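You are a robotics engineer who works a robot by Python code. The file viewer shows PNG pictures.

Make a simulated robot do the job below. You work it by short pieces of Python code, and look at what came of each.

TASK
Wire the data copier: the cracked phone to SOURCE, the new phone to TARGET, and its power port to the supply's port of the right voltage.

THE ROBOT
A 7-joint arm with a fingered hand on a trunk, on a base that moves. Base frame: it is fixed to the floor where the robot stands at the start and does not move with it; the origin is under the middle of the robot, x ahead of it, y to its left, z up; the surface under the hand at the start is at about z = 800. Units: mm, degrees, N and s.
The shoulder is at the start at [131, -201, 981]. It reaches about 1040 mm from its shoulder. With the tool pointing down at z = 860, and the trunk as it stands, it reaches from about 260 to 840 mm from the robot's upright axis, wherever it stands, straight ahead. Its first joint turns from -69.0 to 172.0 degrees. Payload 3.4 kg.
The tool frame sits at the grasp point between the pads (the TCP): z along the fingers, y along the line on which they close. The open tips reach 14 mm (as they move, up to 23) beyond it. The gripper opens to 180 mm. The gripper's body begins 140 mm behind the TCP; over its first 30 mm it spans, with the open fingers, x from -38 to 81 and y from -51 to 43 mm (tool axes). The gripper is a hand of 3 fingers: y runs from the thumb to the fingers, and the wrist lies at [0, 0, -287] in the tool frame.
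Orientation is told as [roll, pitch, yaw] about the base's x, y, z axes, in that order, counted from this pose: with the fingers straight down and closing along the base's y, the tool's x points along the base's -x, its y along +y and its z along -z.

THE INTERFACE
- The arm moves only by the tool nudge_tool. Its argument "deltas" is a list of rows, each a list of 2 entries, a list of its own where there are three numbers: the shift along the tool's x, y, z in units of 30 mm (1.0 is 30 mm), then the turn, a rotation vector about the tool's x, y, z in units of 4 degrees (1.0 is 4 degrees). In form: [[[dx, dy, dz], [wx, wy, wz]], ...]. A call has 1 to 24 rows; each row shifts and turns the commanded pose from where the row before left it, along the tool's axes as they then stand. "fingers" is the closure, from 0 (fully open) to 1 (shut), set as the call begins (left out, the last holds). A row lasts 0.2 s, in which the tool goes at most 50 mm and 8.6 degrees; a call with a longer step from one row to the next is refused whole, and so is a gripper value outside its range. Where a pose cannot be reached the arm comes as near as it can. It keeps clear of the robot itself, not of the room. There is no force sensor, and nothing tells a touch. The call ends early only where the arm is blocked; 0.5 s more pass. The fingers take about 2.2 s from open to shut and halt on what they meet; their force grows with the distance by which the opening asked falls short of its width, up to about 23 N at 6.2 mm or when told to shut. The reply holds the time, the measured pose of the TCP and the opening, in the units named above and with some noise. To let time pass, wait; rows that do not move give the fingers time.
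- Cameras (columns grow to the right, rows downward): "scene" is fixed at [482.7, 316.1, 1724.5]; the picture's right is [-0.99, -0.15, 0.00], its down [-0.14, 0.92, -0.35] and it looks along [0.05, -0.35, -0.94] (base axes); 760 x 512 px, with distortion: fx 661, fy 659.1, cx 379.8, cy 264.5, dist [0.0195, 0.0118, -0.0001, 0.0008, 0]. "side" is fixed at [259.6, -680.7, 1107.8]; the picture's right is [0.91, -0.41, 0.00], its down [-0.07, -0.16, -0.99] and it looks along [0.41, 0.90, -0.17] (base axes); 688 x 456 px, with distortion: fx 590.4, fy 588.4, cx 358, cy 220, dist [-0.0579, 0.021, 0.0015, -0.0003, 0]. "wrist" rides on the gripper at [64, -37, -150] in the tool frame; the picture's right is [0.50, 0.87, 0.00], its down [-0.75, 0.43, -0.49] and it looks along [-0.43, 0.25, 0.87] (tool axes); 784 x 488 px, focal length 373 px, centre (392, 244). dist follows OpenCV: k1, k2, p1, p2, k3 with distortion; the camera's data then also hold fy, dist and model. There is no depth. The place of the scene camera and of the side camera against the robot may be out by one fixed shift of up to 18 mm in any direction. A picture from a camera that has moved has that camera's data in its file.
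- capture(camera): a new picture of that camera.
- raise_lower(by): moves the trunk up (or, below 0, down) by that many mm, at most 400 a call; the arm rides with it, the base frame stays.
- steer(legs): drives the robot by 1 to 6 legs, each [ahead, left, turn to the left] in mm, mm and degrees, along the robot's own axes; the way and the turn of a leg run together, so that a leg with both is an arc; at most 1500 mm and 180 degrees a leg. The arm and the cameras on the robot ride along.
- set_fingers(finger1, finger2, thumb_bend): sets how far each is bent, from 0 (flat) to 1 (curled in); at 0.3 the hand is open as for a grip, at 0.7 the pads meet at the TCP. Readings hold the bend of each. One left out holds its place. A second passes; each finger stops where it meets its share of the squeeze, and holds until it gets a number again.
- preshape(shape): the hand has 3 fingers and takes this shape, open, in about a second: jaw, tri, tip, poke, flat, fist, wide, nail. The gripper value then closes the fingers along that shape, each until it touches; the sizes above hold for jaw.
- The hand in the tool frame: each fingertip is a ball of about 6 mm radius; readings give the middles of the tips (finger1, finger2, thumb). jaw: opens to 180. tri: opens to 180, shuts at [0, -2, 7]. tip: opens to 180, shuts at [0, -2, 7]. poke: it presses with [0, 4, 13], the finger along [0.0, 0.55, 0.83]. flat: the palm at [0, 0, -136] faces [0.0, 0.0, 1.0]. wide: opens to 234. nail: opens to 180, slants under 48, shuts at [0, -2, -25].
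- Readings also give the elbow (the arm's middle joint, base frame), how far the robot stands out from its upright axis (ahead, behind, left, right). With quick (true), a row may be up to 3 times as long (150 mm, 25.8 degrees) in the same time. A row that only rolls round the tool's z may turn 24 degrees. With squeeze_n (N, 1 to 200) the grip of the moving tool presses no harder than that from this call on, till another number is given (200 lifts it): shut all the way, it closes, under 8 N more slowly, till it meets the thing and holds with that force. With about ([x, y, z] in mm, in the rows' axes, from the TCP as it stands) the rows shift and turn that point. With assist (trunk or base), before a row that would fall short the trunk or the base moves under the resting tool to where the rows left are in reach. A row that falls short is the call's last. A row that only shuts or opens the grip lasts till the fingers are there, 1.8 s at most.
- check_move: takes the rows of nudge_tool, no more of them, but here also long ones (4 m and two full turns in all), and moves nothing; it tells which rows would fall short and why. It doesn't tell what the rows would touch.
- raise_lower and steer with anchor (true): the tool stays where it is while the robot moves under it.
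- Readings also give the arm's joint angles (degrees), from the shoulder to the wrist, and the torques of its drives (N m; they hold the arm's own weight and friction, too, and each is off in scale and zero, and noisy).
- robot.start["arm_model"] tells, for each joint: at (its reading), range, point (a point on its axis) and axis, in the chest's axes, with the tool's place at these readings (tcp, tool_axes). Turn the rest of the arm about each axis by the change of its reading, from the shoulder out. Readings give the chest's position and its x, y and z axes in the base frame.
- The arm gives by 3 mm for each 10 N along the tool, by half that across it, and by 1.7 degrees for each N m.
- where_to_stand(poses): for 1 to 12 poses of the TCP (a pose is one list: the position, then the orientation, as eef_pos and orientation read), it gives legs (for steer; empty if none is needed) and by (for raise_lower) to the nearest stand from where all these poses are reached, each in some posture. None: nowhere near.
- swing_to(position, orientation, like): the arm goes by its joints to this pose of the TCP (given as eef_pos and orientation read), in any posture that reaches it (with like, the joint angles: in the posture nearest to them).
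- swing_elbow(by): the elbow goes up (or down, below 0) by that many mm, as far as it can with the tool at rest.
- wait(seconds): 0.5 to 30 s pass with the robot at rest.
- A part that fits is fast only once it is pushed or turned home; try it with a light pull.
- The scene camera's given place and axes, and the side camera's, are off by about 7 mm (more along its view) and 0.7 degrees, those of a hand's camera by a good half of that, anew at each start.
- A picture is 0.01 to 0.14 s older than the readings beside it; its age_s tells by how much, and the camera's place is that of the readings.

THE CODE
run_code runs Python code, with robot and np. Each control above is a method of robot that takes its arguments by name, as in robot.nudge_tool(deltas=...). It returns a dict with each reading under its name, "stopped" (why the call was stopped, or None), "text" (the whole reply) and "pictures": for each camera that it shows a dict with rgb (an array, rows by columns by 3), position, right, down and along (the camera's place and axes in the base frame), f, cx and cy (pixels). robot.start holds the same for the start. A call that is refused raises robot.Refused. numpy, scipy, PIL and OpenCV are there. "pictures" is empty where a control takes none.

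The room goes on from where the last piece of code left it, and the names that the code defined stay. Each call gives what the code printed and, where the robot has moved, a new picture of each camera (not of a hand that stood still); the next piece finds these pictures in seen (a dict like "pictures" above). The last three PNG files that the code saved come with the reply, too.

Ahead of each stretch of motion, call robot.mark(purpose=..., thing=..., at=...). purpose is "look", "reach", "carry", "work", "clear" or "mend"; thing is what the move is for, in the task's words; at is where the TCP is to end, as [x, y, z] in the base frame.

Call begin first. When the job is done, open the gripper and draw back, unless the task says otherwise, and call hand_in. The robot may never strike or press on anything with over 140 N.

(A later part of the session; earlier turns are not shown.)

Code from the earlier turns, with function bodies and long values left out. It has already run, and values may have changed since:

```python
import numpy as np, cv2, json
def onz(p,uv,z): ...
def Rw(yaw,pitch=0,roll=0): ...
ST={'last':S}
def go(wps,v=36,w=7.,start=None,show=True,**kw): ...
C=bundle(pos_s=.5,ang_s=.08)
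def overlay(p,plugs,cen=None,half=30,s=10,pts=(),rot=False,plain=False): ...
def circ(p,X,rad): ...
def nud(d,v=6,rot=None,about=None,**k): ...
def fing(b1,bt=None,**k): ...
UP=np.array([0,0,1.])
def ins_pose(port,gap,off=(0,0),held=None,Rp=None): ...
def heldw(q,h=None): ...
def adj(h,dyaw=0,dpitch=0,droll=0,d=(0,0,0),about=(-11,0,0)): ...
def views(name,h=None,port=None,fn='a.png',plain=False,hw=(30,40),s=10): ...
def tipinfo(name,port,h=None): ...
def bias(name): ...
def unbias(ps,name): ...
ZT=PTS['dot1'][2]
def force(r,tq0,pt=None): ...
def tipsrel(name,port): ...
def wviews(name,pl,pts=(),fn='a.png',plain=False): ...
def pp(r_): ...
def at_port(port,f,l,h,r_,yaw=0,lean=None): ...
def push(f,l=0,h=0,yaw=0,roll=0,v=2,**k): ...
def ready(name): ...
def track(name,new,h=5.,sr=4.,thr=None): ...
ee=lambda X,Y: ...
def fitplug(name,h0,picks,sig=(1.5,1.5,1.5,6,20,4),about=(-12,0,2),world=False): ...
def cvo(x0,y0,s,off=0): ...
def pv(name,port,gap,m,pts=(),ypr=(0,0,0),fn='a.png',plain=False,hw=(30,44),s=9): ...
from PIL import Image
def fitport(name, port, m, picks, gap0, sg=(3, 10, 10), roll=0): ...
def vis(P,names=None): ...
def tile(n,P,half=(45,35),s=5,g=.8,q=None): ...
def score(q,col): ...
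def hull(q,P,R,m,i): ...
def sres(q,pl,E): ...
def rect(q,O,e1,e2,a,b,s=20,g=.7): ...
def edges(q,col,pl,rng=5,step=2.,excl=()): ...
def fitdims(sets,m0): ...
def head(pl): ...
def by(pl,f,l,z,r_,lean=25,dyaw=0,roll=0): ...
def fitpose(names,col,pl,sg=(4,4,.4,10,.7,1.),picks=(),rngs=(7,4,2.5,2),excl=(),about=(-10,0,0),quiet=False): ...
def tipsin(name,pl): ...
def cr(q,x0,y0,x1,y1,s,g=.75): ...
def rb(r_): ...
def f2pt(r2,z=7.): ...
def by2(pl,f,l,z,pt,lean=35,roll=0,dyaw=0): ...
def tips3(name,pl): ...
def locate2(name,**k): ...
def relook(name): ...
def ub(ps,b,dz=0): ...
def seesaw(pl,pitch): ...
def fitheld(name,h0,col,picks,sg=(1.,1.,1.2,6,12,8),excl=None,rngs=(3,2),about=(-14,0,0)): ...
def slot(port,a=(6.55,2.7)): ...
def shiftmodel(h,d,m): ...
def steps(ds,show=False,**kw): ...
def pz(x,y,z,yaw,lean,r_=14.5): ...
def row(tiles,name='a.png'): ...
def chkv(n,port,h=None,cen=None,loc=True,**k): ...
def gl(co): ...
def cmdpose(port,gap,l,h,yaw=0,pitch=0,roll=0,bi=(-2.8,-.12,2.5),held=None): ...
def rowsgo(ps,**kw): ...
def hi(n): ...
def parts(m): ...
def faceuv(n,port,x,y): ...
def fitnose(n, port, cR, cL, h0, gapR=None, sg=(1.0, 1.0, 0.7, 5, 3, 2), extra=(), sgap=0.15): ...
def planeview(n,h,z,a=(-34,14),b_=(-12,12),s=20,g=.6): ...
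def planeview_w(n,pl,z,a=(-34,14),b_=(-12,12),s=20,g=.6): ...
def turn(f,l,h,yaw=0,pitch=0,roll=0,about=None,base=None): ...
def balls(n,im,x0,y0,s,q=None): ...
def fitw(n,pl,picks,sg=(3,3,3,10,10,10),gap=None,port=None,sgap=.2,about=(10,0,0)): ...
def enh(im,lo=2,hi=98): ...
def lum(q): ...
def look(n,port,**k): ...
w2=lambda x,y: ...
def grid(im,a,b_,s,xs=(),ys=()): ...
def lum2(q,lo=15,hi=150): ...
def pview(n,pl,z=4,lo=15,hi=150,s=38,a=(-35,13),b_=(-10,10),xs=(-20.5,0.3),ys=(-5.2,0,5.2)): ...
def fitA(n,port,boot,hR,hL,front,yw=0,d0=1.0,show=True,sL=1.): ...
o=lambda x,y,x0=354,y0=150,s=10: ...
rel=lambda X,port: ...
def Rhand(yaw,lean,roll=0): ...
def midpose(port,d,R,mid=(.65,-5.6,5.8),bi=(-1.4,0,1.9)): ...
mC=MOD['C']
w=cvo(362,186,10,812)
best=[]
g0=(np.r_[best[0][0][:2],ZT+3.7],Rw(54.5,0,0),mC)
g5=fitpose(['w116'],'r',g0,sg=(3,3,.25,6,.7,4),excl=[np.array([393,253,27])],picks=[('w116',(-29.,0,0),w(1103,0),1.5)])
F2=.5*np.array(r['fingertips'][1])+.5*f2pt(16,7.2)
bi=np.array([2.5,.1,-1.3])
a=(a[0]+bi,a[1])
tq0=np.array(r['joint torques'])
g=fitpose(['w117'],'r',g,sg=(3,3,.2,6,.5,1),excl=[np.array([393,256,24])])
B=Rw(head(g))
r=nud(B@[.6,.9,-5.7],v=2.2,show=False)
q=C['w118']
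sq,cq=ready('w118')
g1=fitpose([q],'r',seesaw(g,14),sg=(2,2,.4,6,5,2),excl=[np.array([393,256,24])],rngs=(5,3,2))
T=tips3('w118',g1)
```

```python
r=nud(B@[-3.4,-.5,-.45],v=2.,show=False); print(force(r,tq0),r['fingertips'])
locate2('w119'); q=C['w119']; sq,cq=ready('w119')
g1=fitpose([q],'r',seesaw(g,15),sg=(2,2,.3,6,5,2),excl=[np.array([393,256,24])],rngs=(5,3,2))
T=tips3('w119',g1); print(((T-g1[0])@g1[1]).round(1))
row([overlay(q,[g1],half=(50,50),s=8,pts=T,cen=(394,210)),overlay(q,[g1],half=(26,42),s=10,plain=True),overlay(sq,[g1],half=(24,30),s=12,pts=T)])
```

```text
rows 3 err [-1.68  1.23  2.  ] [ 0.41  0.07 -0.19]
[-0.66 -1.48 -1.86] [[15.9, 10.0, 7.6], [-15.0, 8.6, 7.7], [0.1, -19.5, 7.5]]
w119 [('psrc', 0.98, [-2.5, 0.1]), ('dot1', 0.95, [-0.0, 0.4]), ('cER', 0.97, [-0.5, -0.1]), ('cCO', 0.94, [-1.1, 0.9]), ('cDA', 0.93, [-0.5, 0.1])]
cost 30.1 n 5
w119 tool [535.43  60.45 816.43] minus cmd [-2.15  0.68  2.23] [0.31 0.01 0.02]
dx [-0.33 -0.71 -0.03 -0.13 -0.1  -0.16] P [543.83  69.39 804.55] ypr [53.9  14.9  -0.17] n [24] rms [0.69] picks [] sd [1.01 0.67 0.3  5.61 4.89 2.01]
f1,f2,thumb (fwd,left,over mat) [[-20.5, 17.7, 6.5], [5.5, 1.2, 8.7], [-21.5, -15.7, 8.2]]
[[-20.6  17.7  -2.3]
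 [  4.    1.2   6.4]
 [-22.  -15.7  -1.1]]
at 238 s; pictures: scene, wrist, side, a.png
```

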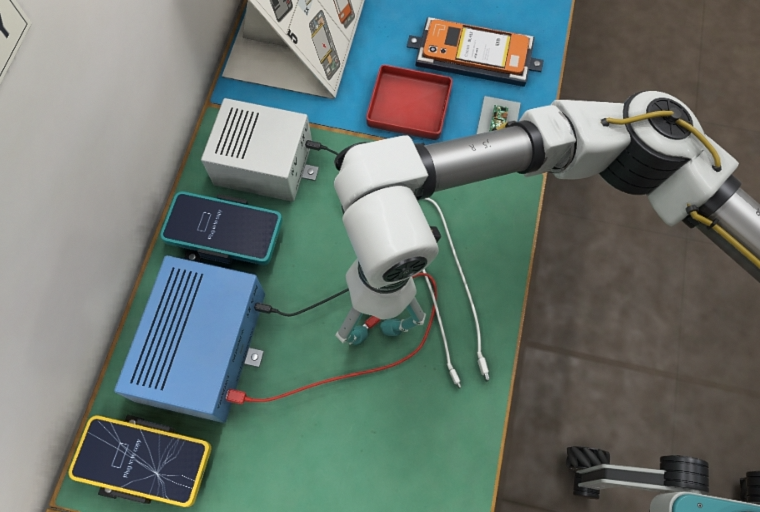

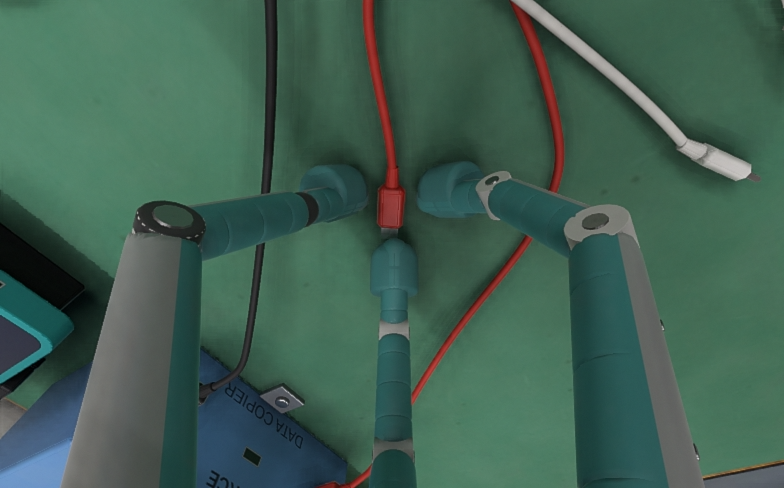

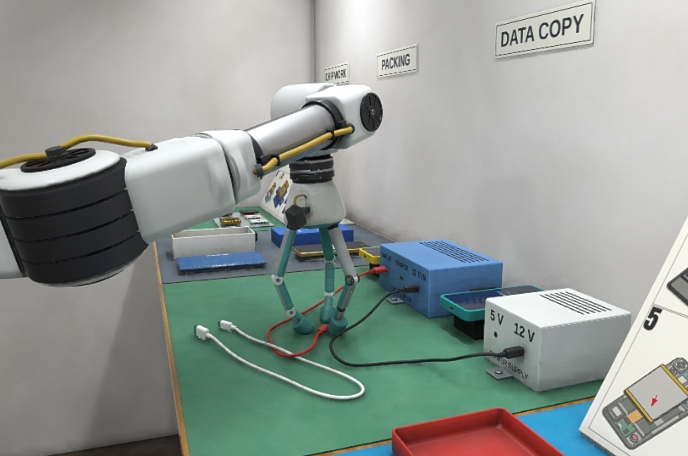

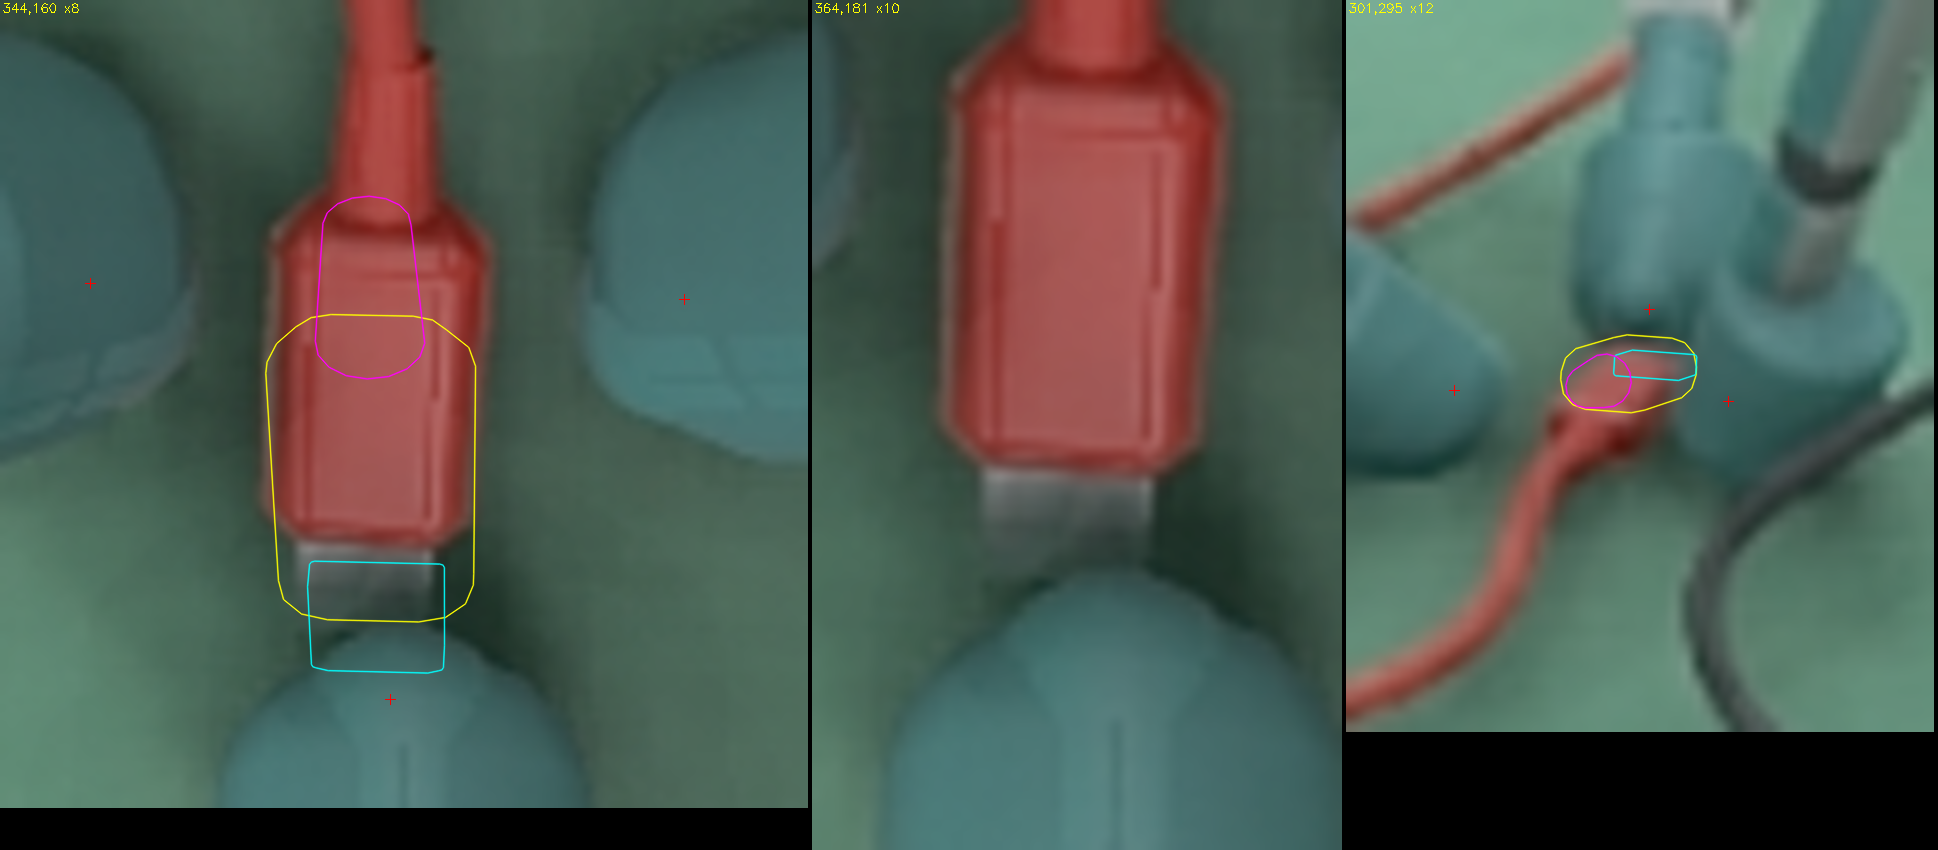

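```python
g0=(g[0]-B[:,0]*4,Rw(52.5),mC)
g=fitpose([q],'r',g0,sg=(3,3,.2,6,.5,1),excl=[np.array([394,261,24])],rngs=(6,4,3,2))
T=tips3('w119',g)
row([overlay(q,[g],half=(50,50),s=8,pts=T,cen=(394,210)),overlay(sq,[g],half=(24,30),s=12,pts=T)])
Image.fromarray(planeview_w('w119',g,1.25,a=(-34,14),b_=(-10,10),s=30)).save('b.png')
```

```text
dx [-0.52 -0.83  0.   -0.59 -0.01 -0.01] P [540.95  65.1  804.69] ypr [51.91 -0.01 -0.01] n [42] rms [0.36] picks [] sd [0.33 0.1  0.2  0.69 0.5  1.  ]
f1,f2,thumb (fwd,left,over mat) [[-16.0, 17.4, 6.5], [10.6, 1.7, 8.7], [-15.8, -16.1, 8.2]]
at 238 s; pictures: a.png, b.png
```

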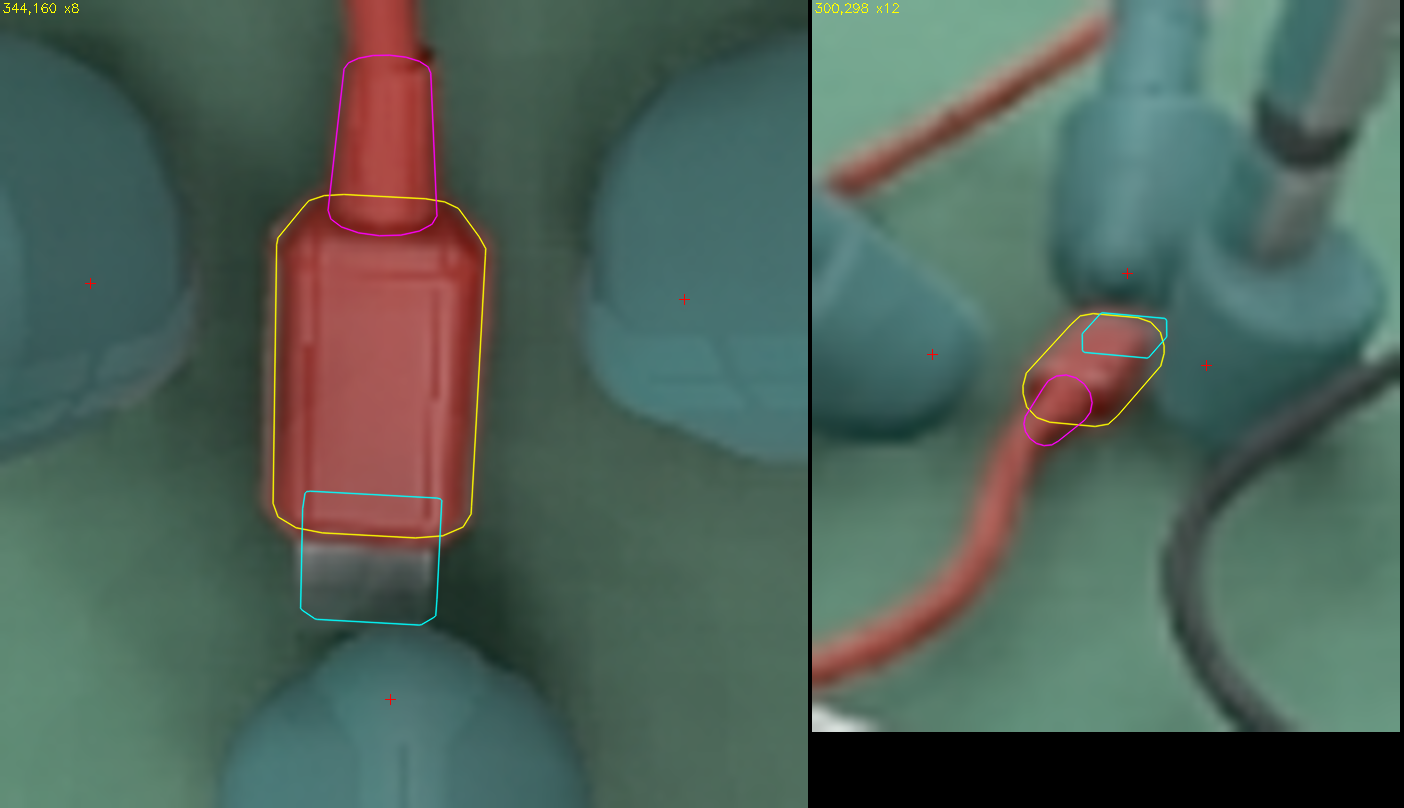

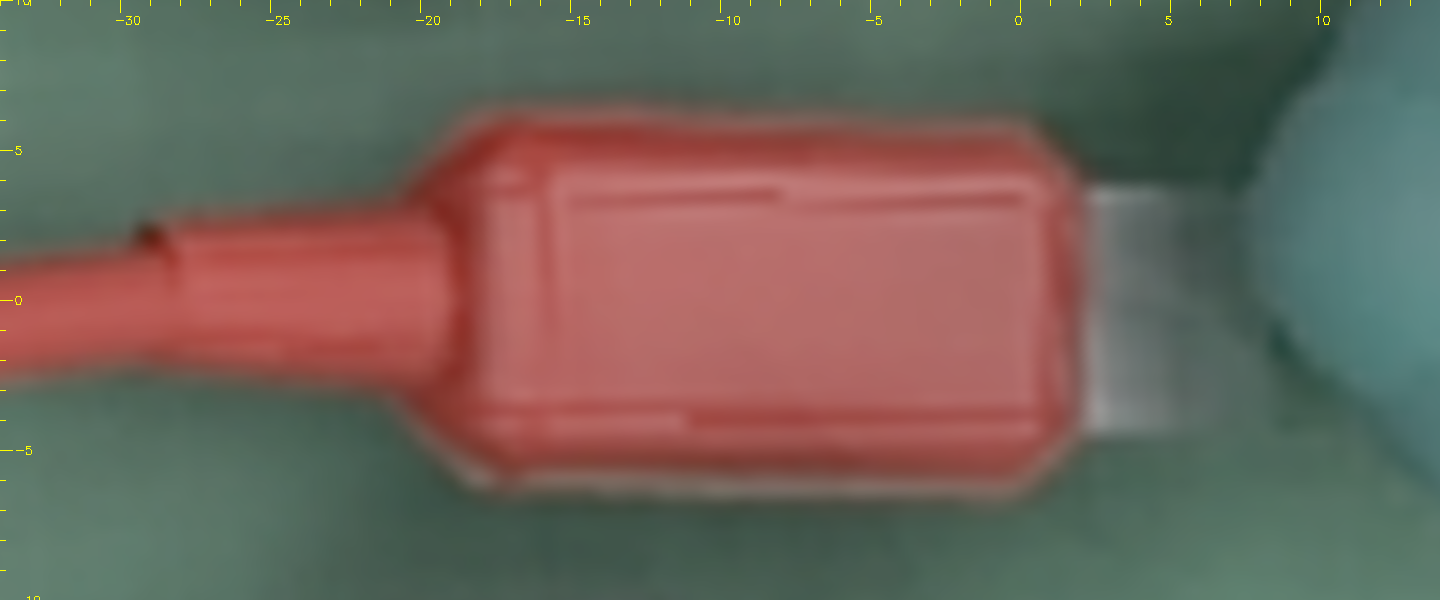

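```python
robot.mark(purpose='mend',thing='red data cable, small plug: tip its rear up again',at=(ST['cmd'][0]+B@[-5,-1,0]).round(0).tolist())
B=Rw(head(g)); P,R=ST['cmd']; Q=B@Rw(-1.5,0,2)@B.T@R; cpt=np.array([0,0,7.]); Pq=P+R@cpt-Q@cpt
r=go([(P+B@[0,0,4.2],R),(Pq+B@[-4.8,-1.1,5.],Q),(Pq+B@[-5.0,-1.1,0.1],Q)],v=2.6,w=1.5,show=False); print(force(r,tq0),r['fingertips'])
locate2('w120'); q=C['w120']; sq,cq=ready('w120')
g1=fitpose([q],'r',seesaw(g,15),sg=(2,2,.3,6,5,2),excl=[np.array([393,256,24])],rngs=(6,4,3,2))
T=tips3('w120',g1); print(((T-g1[0])@g1[1]).round(1))
row([overlay(q,[g1],half=(50,50),s=8,pts=T,cen=(394,210)),overlay(q,[g1],half=(26,42),s=10,plain=True),overlay(sq,[g1],half=(24,30),s=12,pts=T)])
```

```text
rows 8 err [-1.05  0.68  0.09] [ 0.25 -0.26 -0.2 ]
[-1.26 -0.81 -2.17] [[16.8, 10.0, 6.7], [-15.0, 8.6, 7.7], [0.1, -19.5, 7.5]]
w120 [('dot1', 0.94, [0.9, -0.6]), ('cER', 0.96, [-1.1, -0.3]), ('cCO', 0.92, [-1.9, 0.7]), ('cDA', 0.93, [-1.3, -0.2])]
cost 7.0 n 4
w120 tool [533.36  55.47 815.64] minus cmd [-2.19  0.45  1.34] [ 0.17 -0.16 -0.05]
dx [-0.75  0.96 -0.05  0.21 -0.01  0.1 ] P [540.28  65.88 804.51] ypr [52.15 14.99  0.11] n [10] rms [0.67] picks [] sd [1.3  0.23 0.31 1.77 4.94 2.  ]
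f1,f2,thumb (fwd,left,over mat) [[-21.7, 16.0, 7.1], [5.2, -1.0, 8.0], [-21.8, -17.9, 6.9]]
[[-21.9  16.   -2.2]
 [  3.9  -1.    5.7]
 [-21.9 -18.   -2.3]]
at 241 s; pictures: scene, wrist, side, a.png
```

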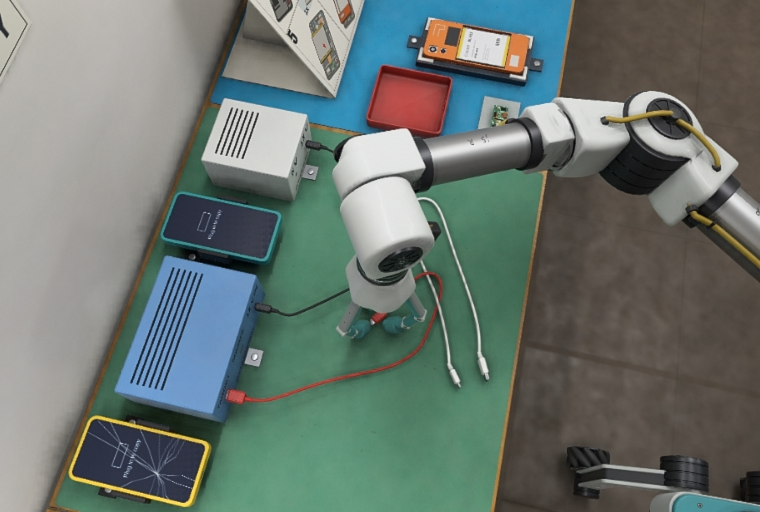

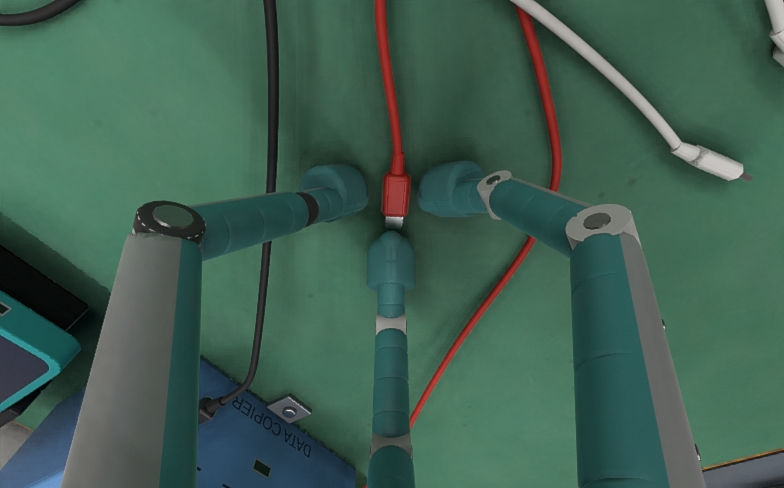

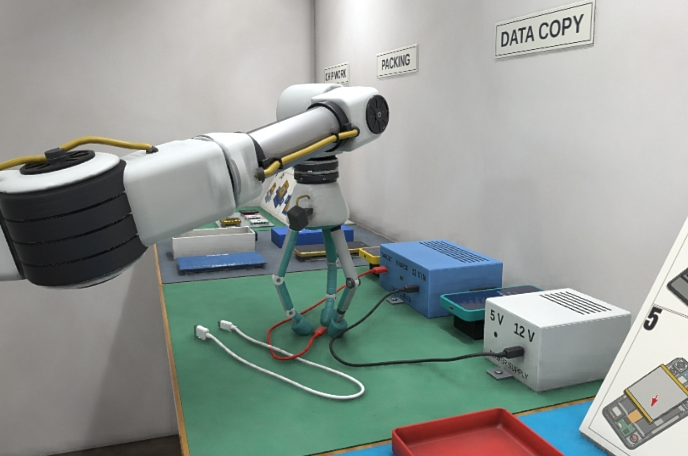

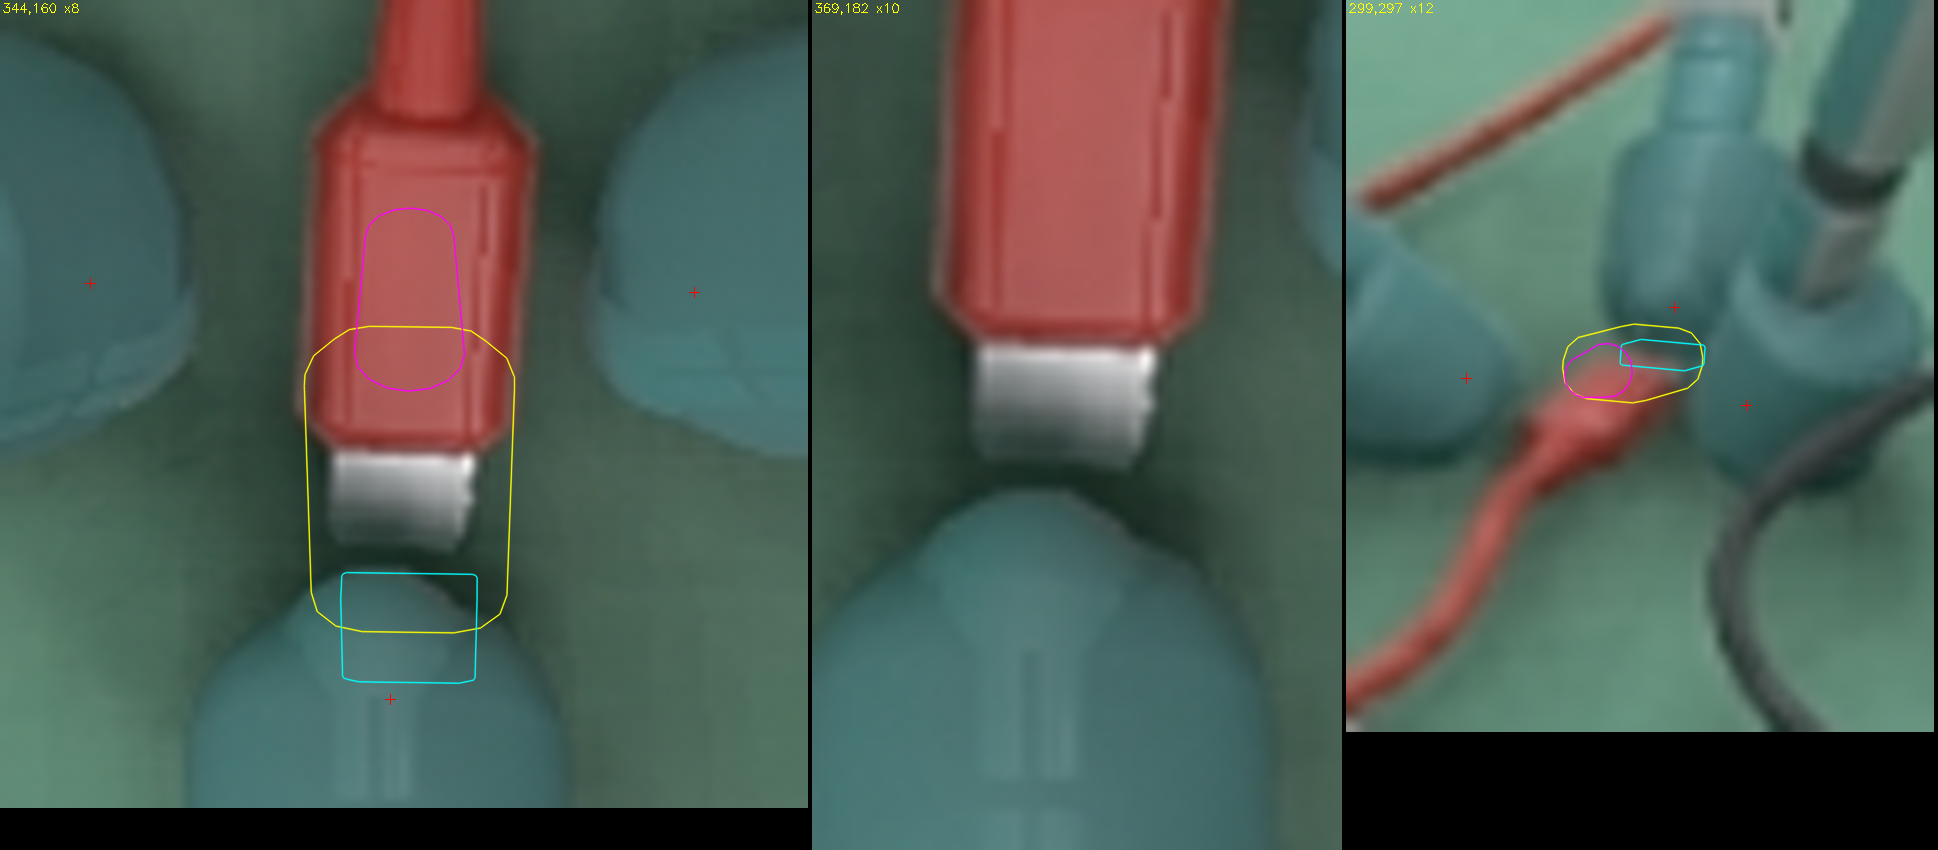

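```python
g0=(g[0]-B[:,0]*11+B[:,1]*1,Rw(51),mC)
g=fitpose([q],'r',g0,sg=(4,3,.2,6,.5,1),excl=[np.array([391,254,24])],rngs=(7,4,3,2))
B=Rw(head(g)); T=tips3('w120',g)
b=bias('w120'); F2=f2pt(18.8,7.2)
a=ub(by2(g,6.6,0,14.0,F2,lean=4,roll=-2),(b[0],np.eye(3)))
P,R=ST['cmd']
robot.mark(purpose='mend',thing='red data cable, small plug: tip its rear up again',at=a[0].round(0).tolist())
r=go([(P+UP*6.5,R),a],v=3.5,w=1.5,show=False)
r=robot.set_fingers(finger2=0.651); ST['last']=r; print(r['fingertips'])
locate2('w121'); q=C['w121']; sq,cq=ready('w121')
g=fitpose([q],'r',g,sg=(3,3,.2,6,.5,1),excl=[np.array([393,260,24])]); T=tips3('w121',g)
row([overlay(q,[g],half=(50,50),s=8,pts=T,cen=(394,210)),overlay(q,[g],half=(26,42),s=10,plain=True),overlay(sq,[g],half=(24,30),s=12,pts=T)])
```

```text
dx [-0.94  0.13 -0.   -1.02  0.01 -0.02] P [532.82  56.3  804.69] ypr [49.98  0.01 -0.02] n [43] rms [0.22] picks [] sd [0.31 0.09 0.2  0.63 0.5  1.  ]
f1,f2,thumb (fwd,left,over mat) [[-10.2, 15.6, 7.1], [17.4, -0.4, 8.0], [-8.9, -18.3, 6.9]]
rows 8 err [ 0.19 -0.29  2.17] [ 0.36 -0.01 -0.12]
[[17.7, 10.1, 7.7], [-15.0, 8.8, 8.2], [0.1, -19.5, 7.5]]
w121 [('psrc', 0.98, [-3.1, 0.2]), ('cER', 0.96, [-1.0, 0.1]), ('cCO', 0.92, [-1.8, 1.1]), ('cDA', 0.93, [-1.3, 0.3])]
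cost 25.9 n 4
w121 tool [524.73  46.92 822.64] minus cmd [-1.98  0.63  3.12] [ 0.31  0.06 -0.02]
dx [ 0.65  0.07 -0.    0.01  0.01  0.01] P [533.18  56.85 804.68] ypr [49.99  0.01 -0.01] n [39] rms [0.2] picks [] sd [0.39 0.1  0.2  0.71 0.5  1.  ]
f1,f2,thumb (fwd,left,over mat) [[-22.7, 17.4, 12.7], [4.9, -0.0, 14.7], [-22.3, -17.0, 14.0]]
at 244 s; pictures: scene, wrist, side, a.png
```

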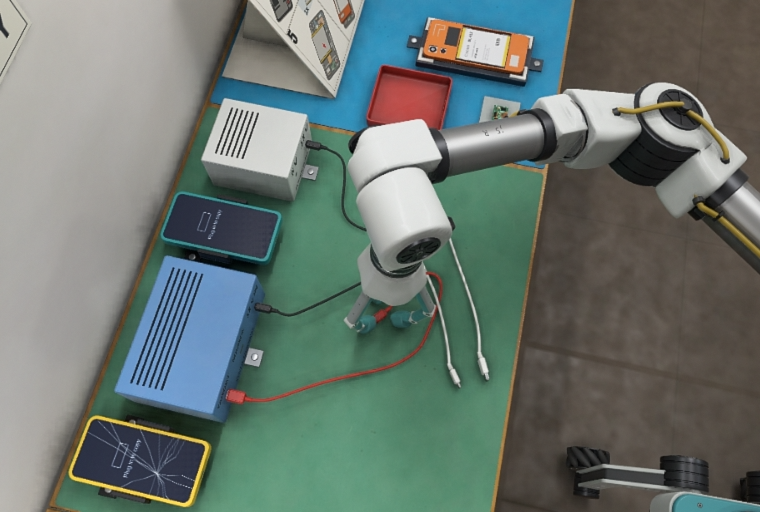

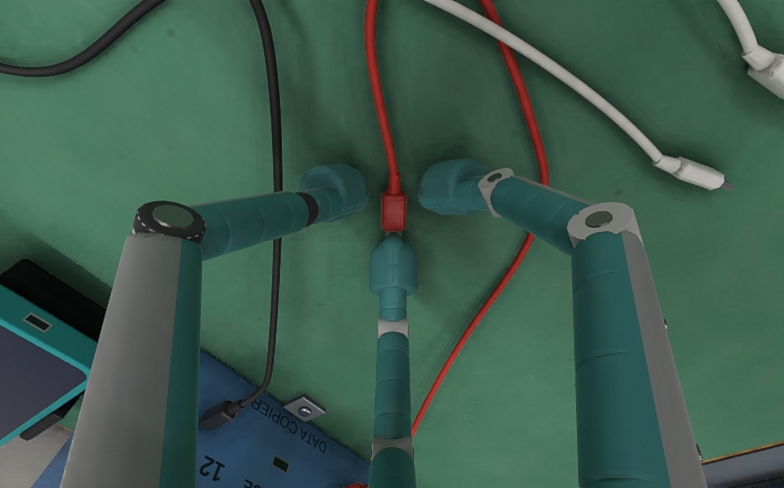

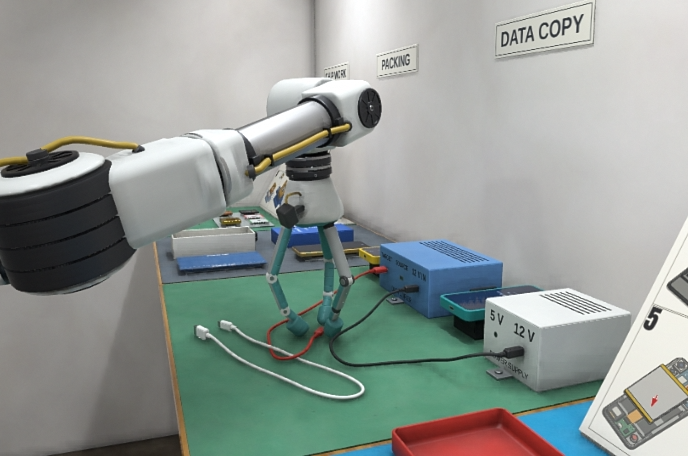

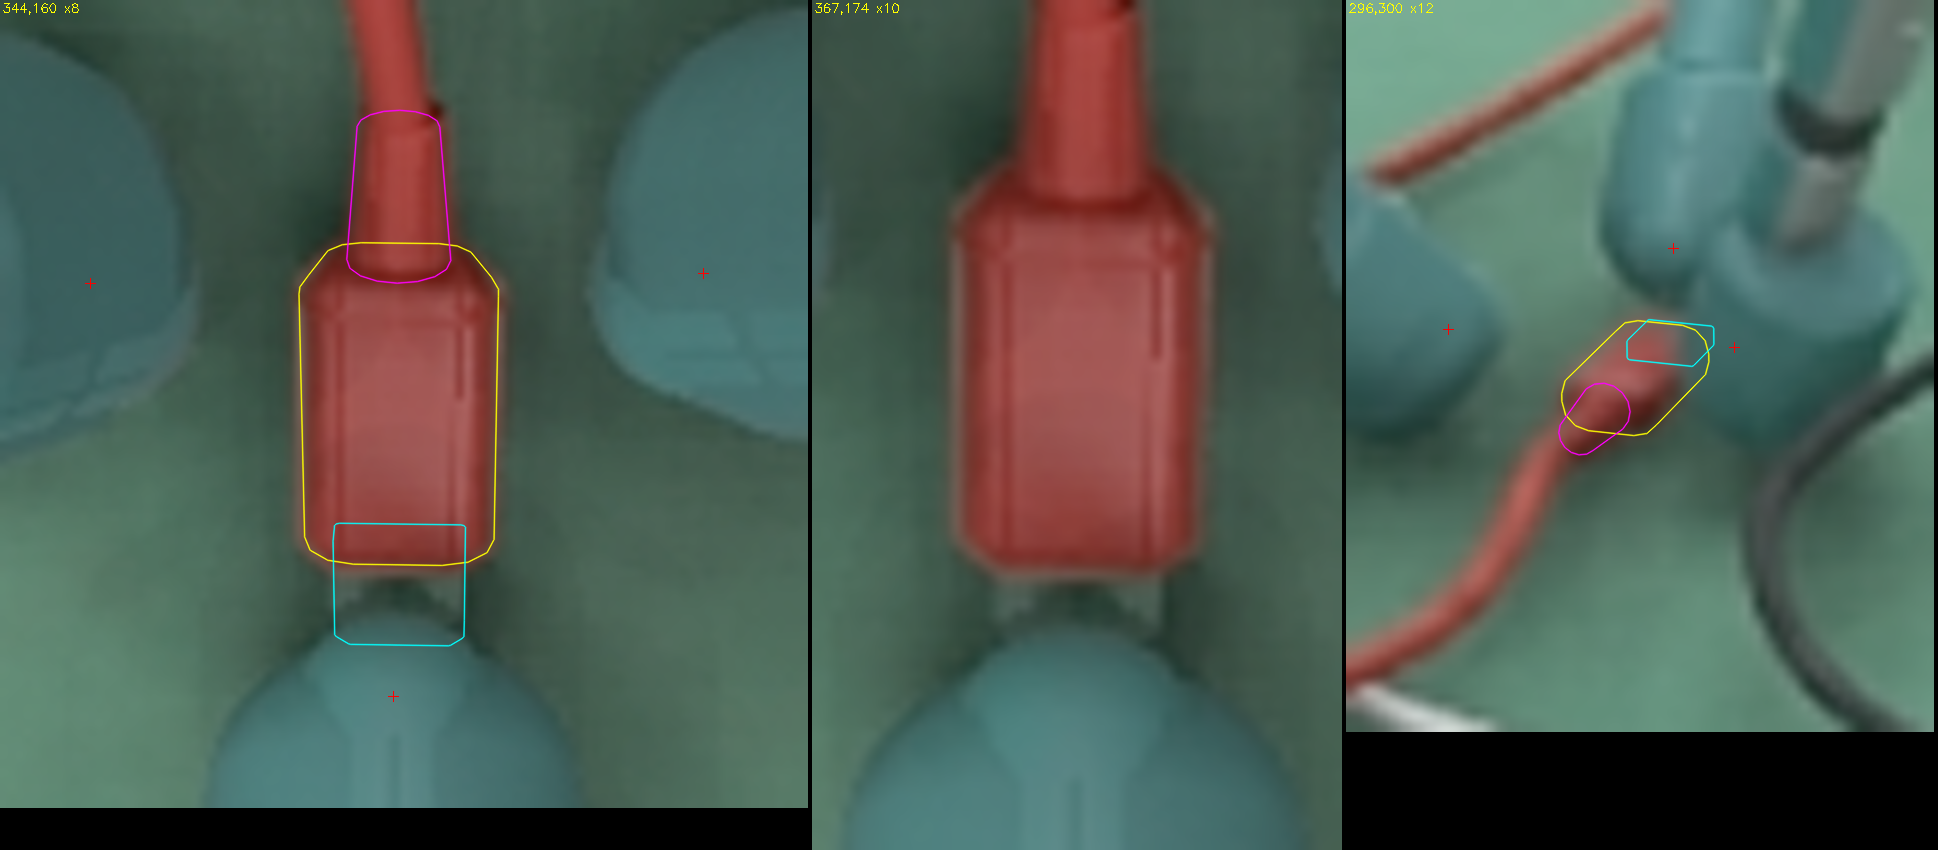

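```python
B=Rw(head(g))
r=nud(B@[.9,-.2,-4.9],v=2.,show=False); print(force(r,tq0),r['fingertips'])
locate2('w122'); q=C['w122']; sq,cq=ready('w122')
g1=fitpose([q],'r',seesaw(g,12),sg=(2,2,.3,6,5,2),excl=[np.array([393,260,24])],rngs=(6,4,3,2))
T=tips3('w122',g1); print(((T-g1[0])@g1[1]).round(1))
row([overlay(q,[g1],half=(50,50),s=8,pts=T,cen=(394,210)),overlay(q,[g1],half=(26,42),s=10,plain=True),overlay(sq,[g1],half=(24,30),s=12,pts=T)])
```

```text
rows 5 err [-0.44 -0.25  3.17] [ 0.36 -0.01 -0.02]
[ 0.22 -0.21 -2.39] [[17.7, 10.1, 7.7], [-14.8, 9.5, 7.3], [0.1, -19.5, 7.5]]
w122 [('cER', 0.96, [-0.4, 0.2]), ('cCO', 0.92, [-1.2, 1.2]), ('cDA', 0.94, [-0.6, 0.4])]
cost 5.4 n 3
w122 tool [525.9   46.75 817.38] minus cmd [-1.54 -0.1   2.76] [ 0.36 -0.01  0.02]
dx [-0.33 -0.68 -0.02 -0.17 -0.02  0.03] P [534.    56.72 804.58] ypr [49.84 11.98  0.03] n [35] rms [0.23] picks [] sd [0.44 0.11 0.3  0.8  3.16 1.82]
f1,f2,thumb (fwd,left,over mat) [[-22.6, 17.1, 7.4], [5.2, 0.4, 10.4], [-22.1, -17.4, 8.7]]
[[-22.9  17.1  -1. ]
 [  3.7   0.5   7.7]
 [-22.6 -17.4   0.4]]
at 246 s; pictures: scene, wrist, side, a.png
```

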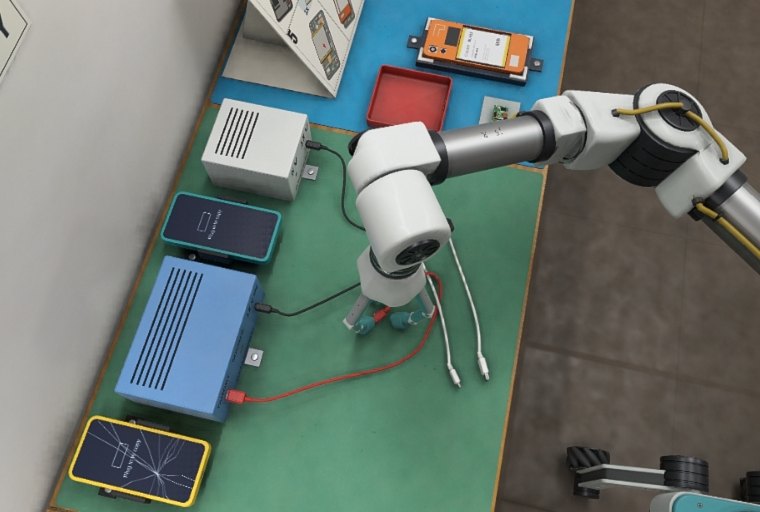

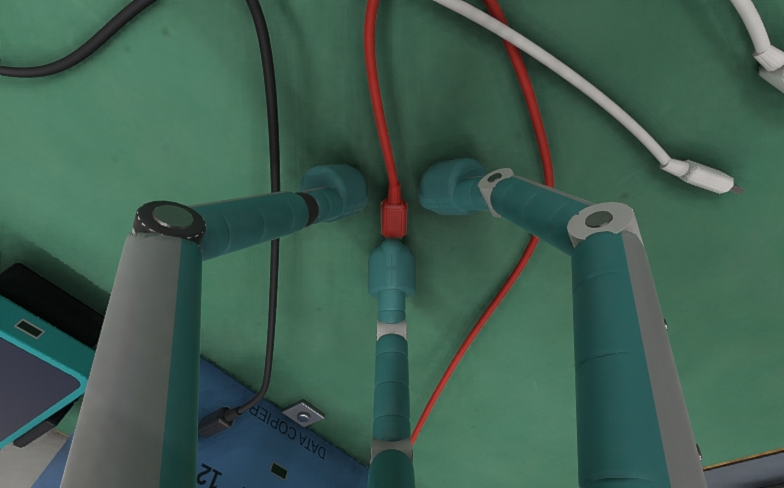

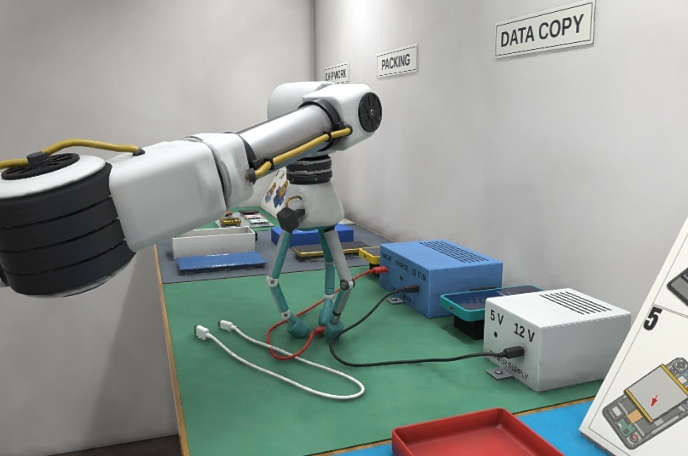

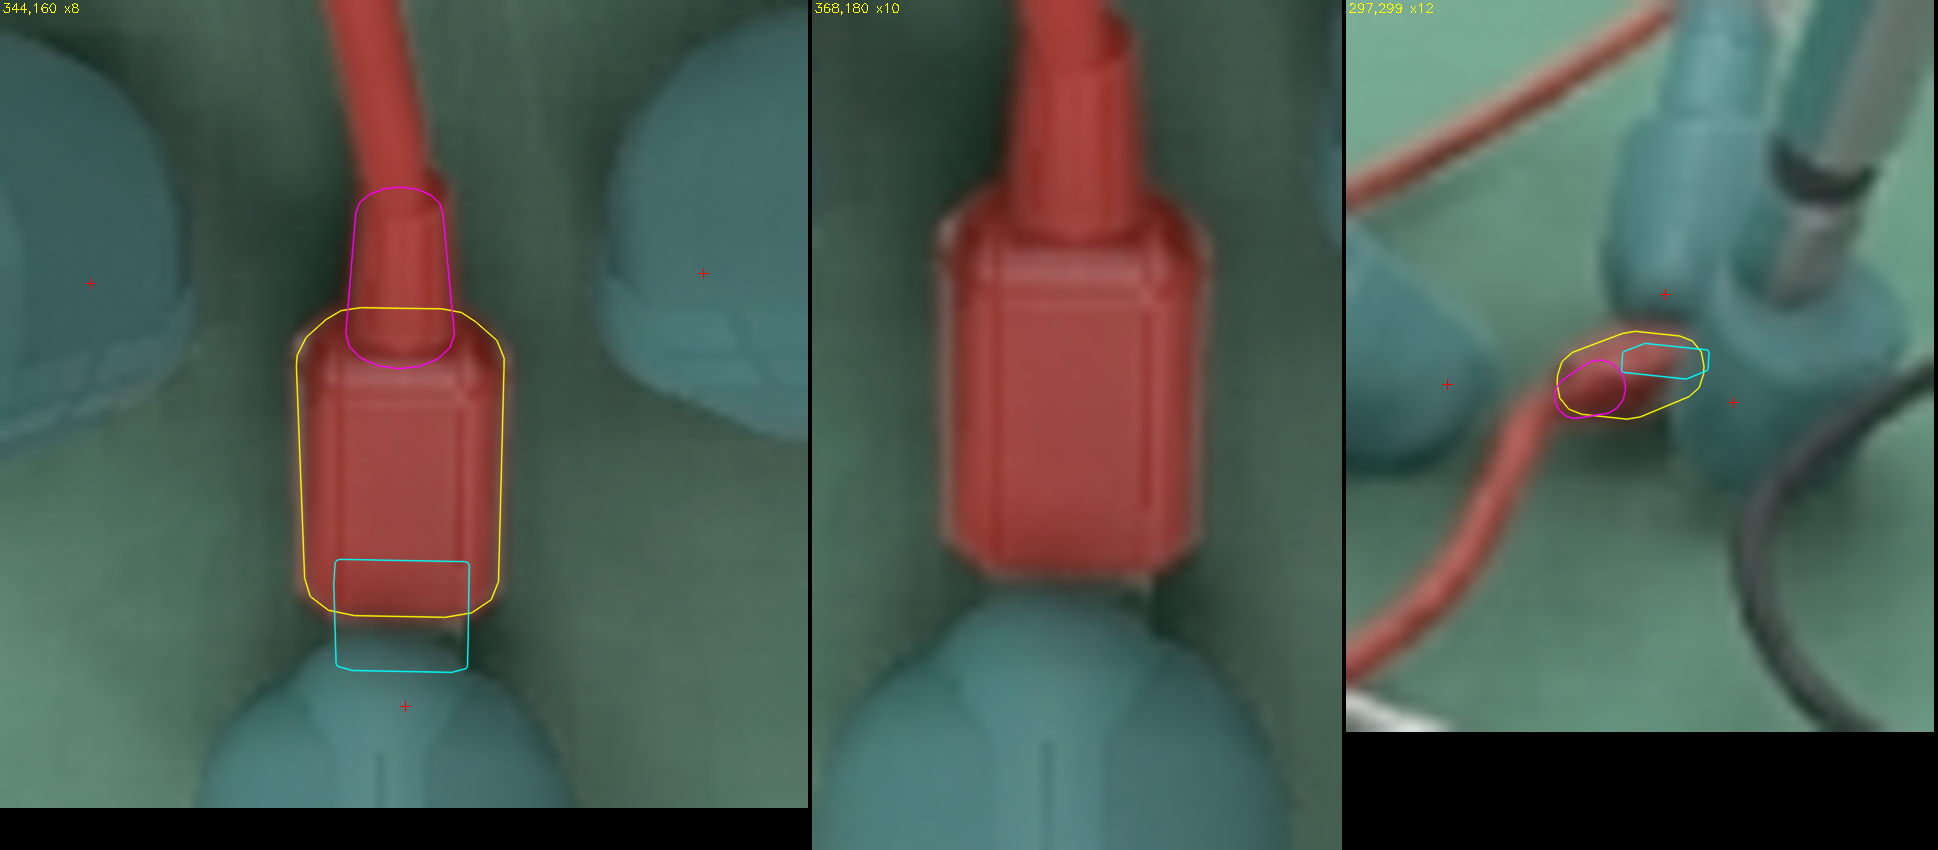

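```python
robot.mark(purpose='reach',thing='red data cable, small plug',at=ST['cmd'][0].round(0).tolist())
r=nud(B@[.9,.2,-.45],v=2.,show=False)
r=fing(0.705,0.683); print(force(r,tq0))
locate2('w123'); q=C['w123']; sq,cq=ready('w123')
g2=fitpose([q],'r',seesaw(g1,15),sg=(2,2,.4,6,4,3),excl=[np.array([393,260,24]),np.array([364,198,24]),np.array([424,198,24])],rngs=(4,3,2))
T=tips3('w123',g2); print(((T-g2[0])@g2[1]).round(1))
row([overlay(q,[g2],half=(50,50),s=8,pts=T,cen=(394,210)),overlay(q,[g2],half=(26,42),s=10,plain=True),overlay(sq,[g2],half=(24,30),s=12,pts=T)])
```

```text
rows 2 err [-0.87 -1.37  2.72] [ 0.36 -0.01 -0.12]
bend [0.69, 0.62, 0.68] tips [[5.8, 7.5, 8.7], [-0.6, -9.1, 6.2]] centres 17.97 tq [21.07, -1.01, 7.11, -1.13, -0.24, -0.03, 0.02] None
[ 1.22 -1.02 -5.54]
w123 [('dot1', 0.95, [1.2, -1.0]), ('dot2', 0.89, [1.2, -1.1]), ('cER', 0.96, [-2.0, 0.5]), ('cCO', 0.91, [-2.8, 1.5]), ('cDA', 0.92, [-2.2, 0.7])]
cost 7.6 n 5
w123 tool [525.68  48.35 819.79] minus cmd [-2.19  0.68  5.62] [ 0.4  -0.05  0.14]
dx [0. 0. 0. 0. 0. 0.] P [534.62  57.45 804.56] ypr [49.84 15.   -0.  ] n [0] rms [nan] picks [] sd [2.  2.  0.4 6.  4.  3. ]
f1,f2,thumb (fwd,left,over mat) [[-13.4, 10.1, 9.7], [10.3, -0.9, 12.5], [-16.2, -7.4, 12.6]]
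[[-14.5  10.1   2.5]
 [  7.6  -0.9  11.3]
 [-18.   -7.4   4.5]]
at 249 s; pictures: scene, wrist, side, a.png
```

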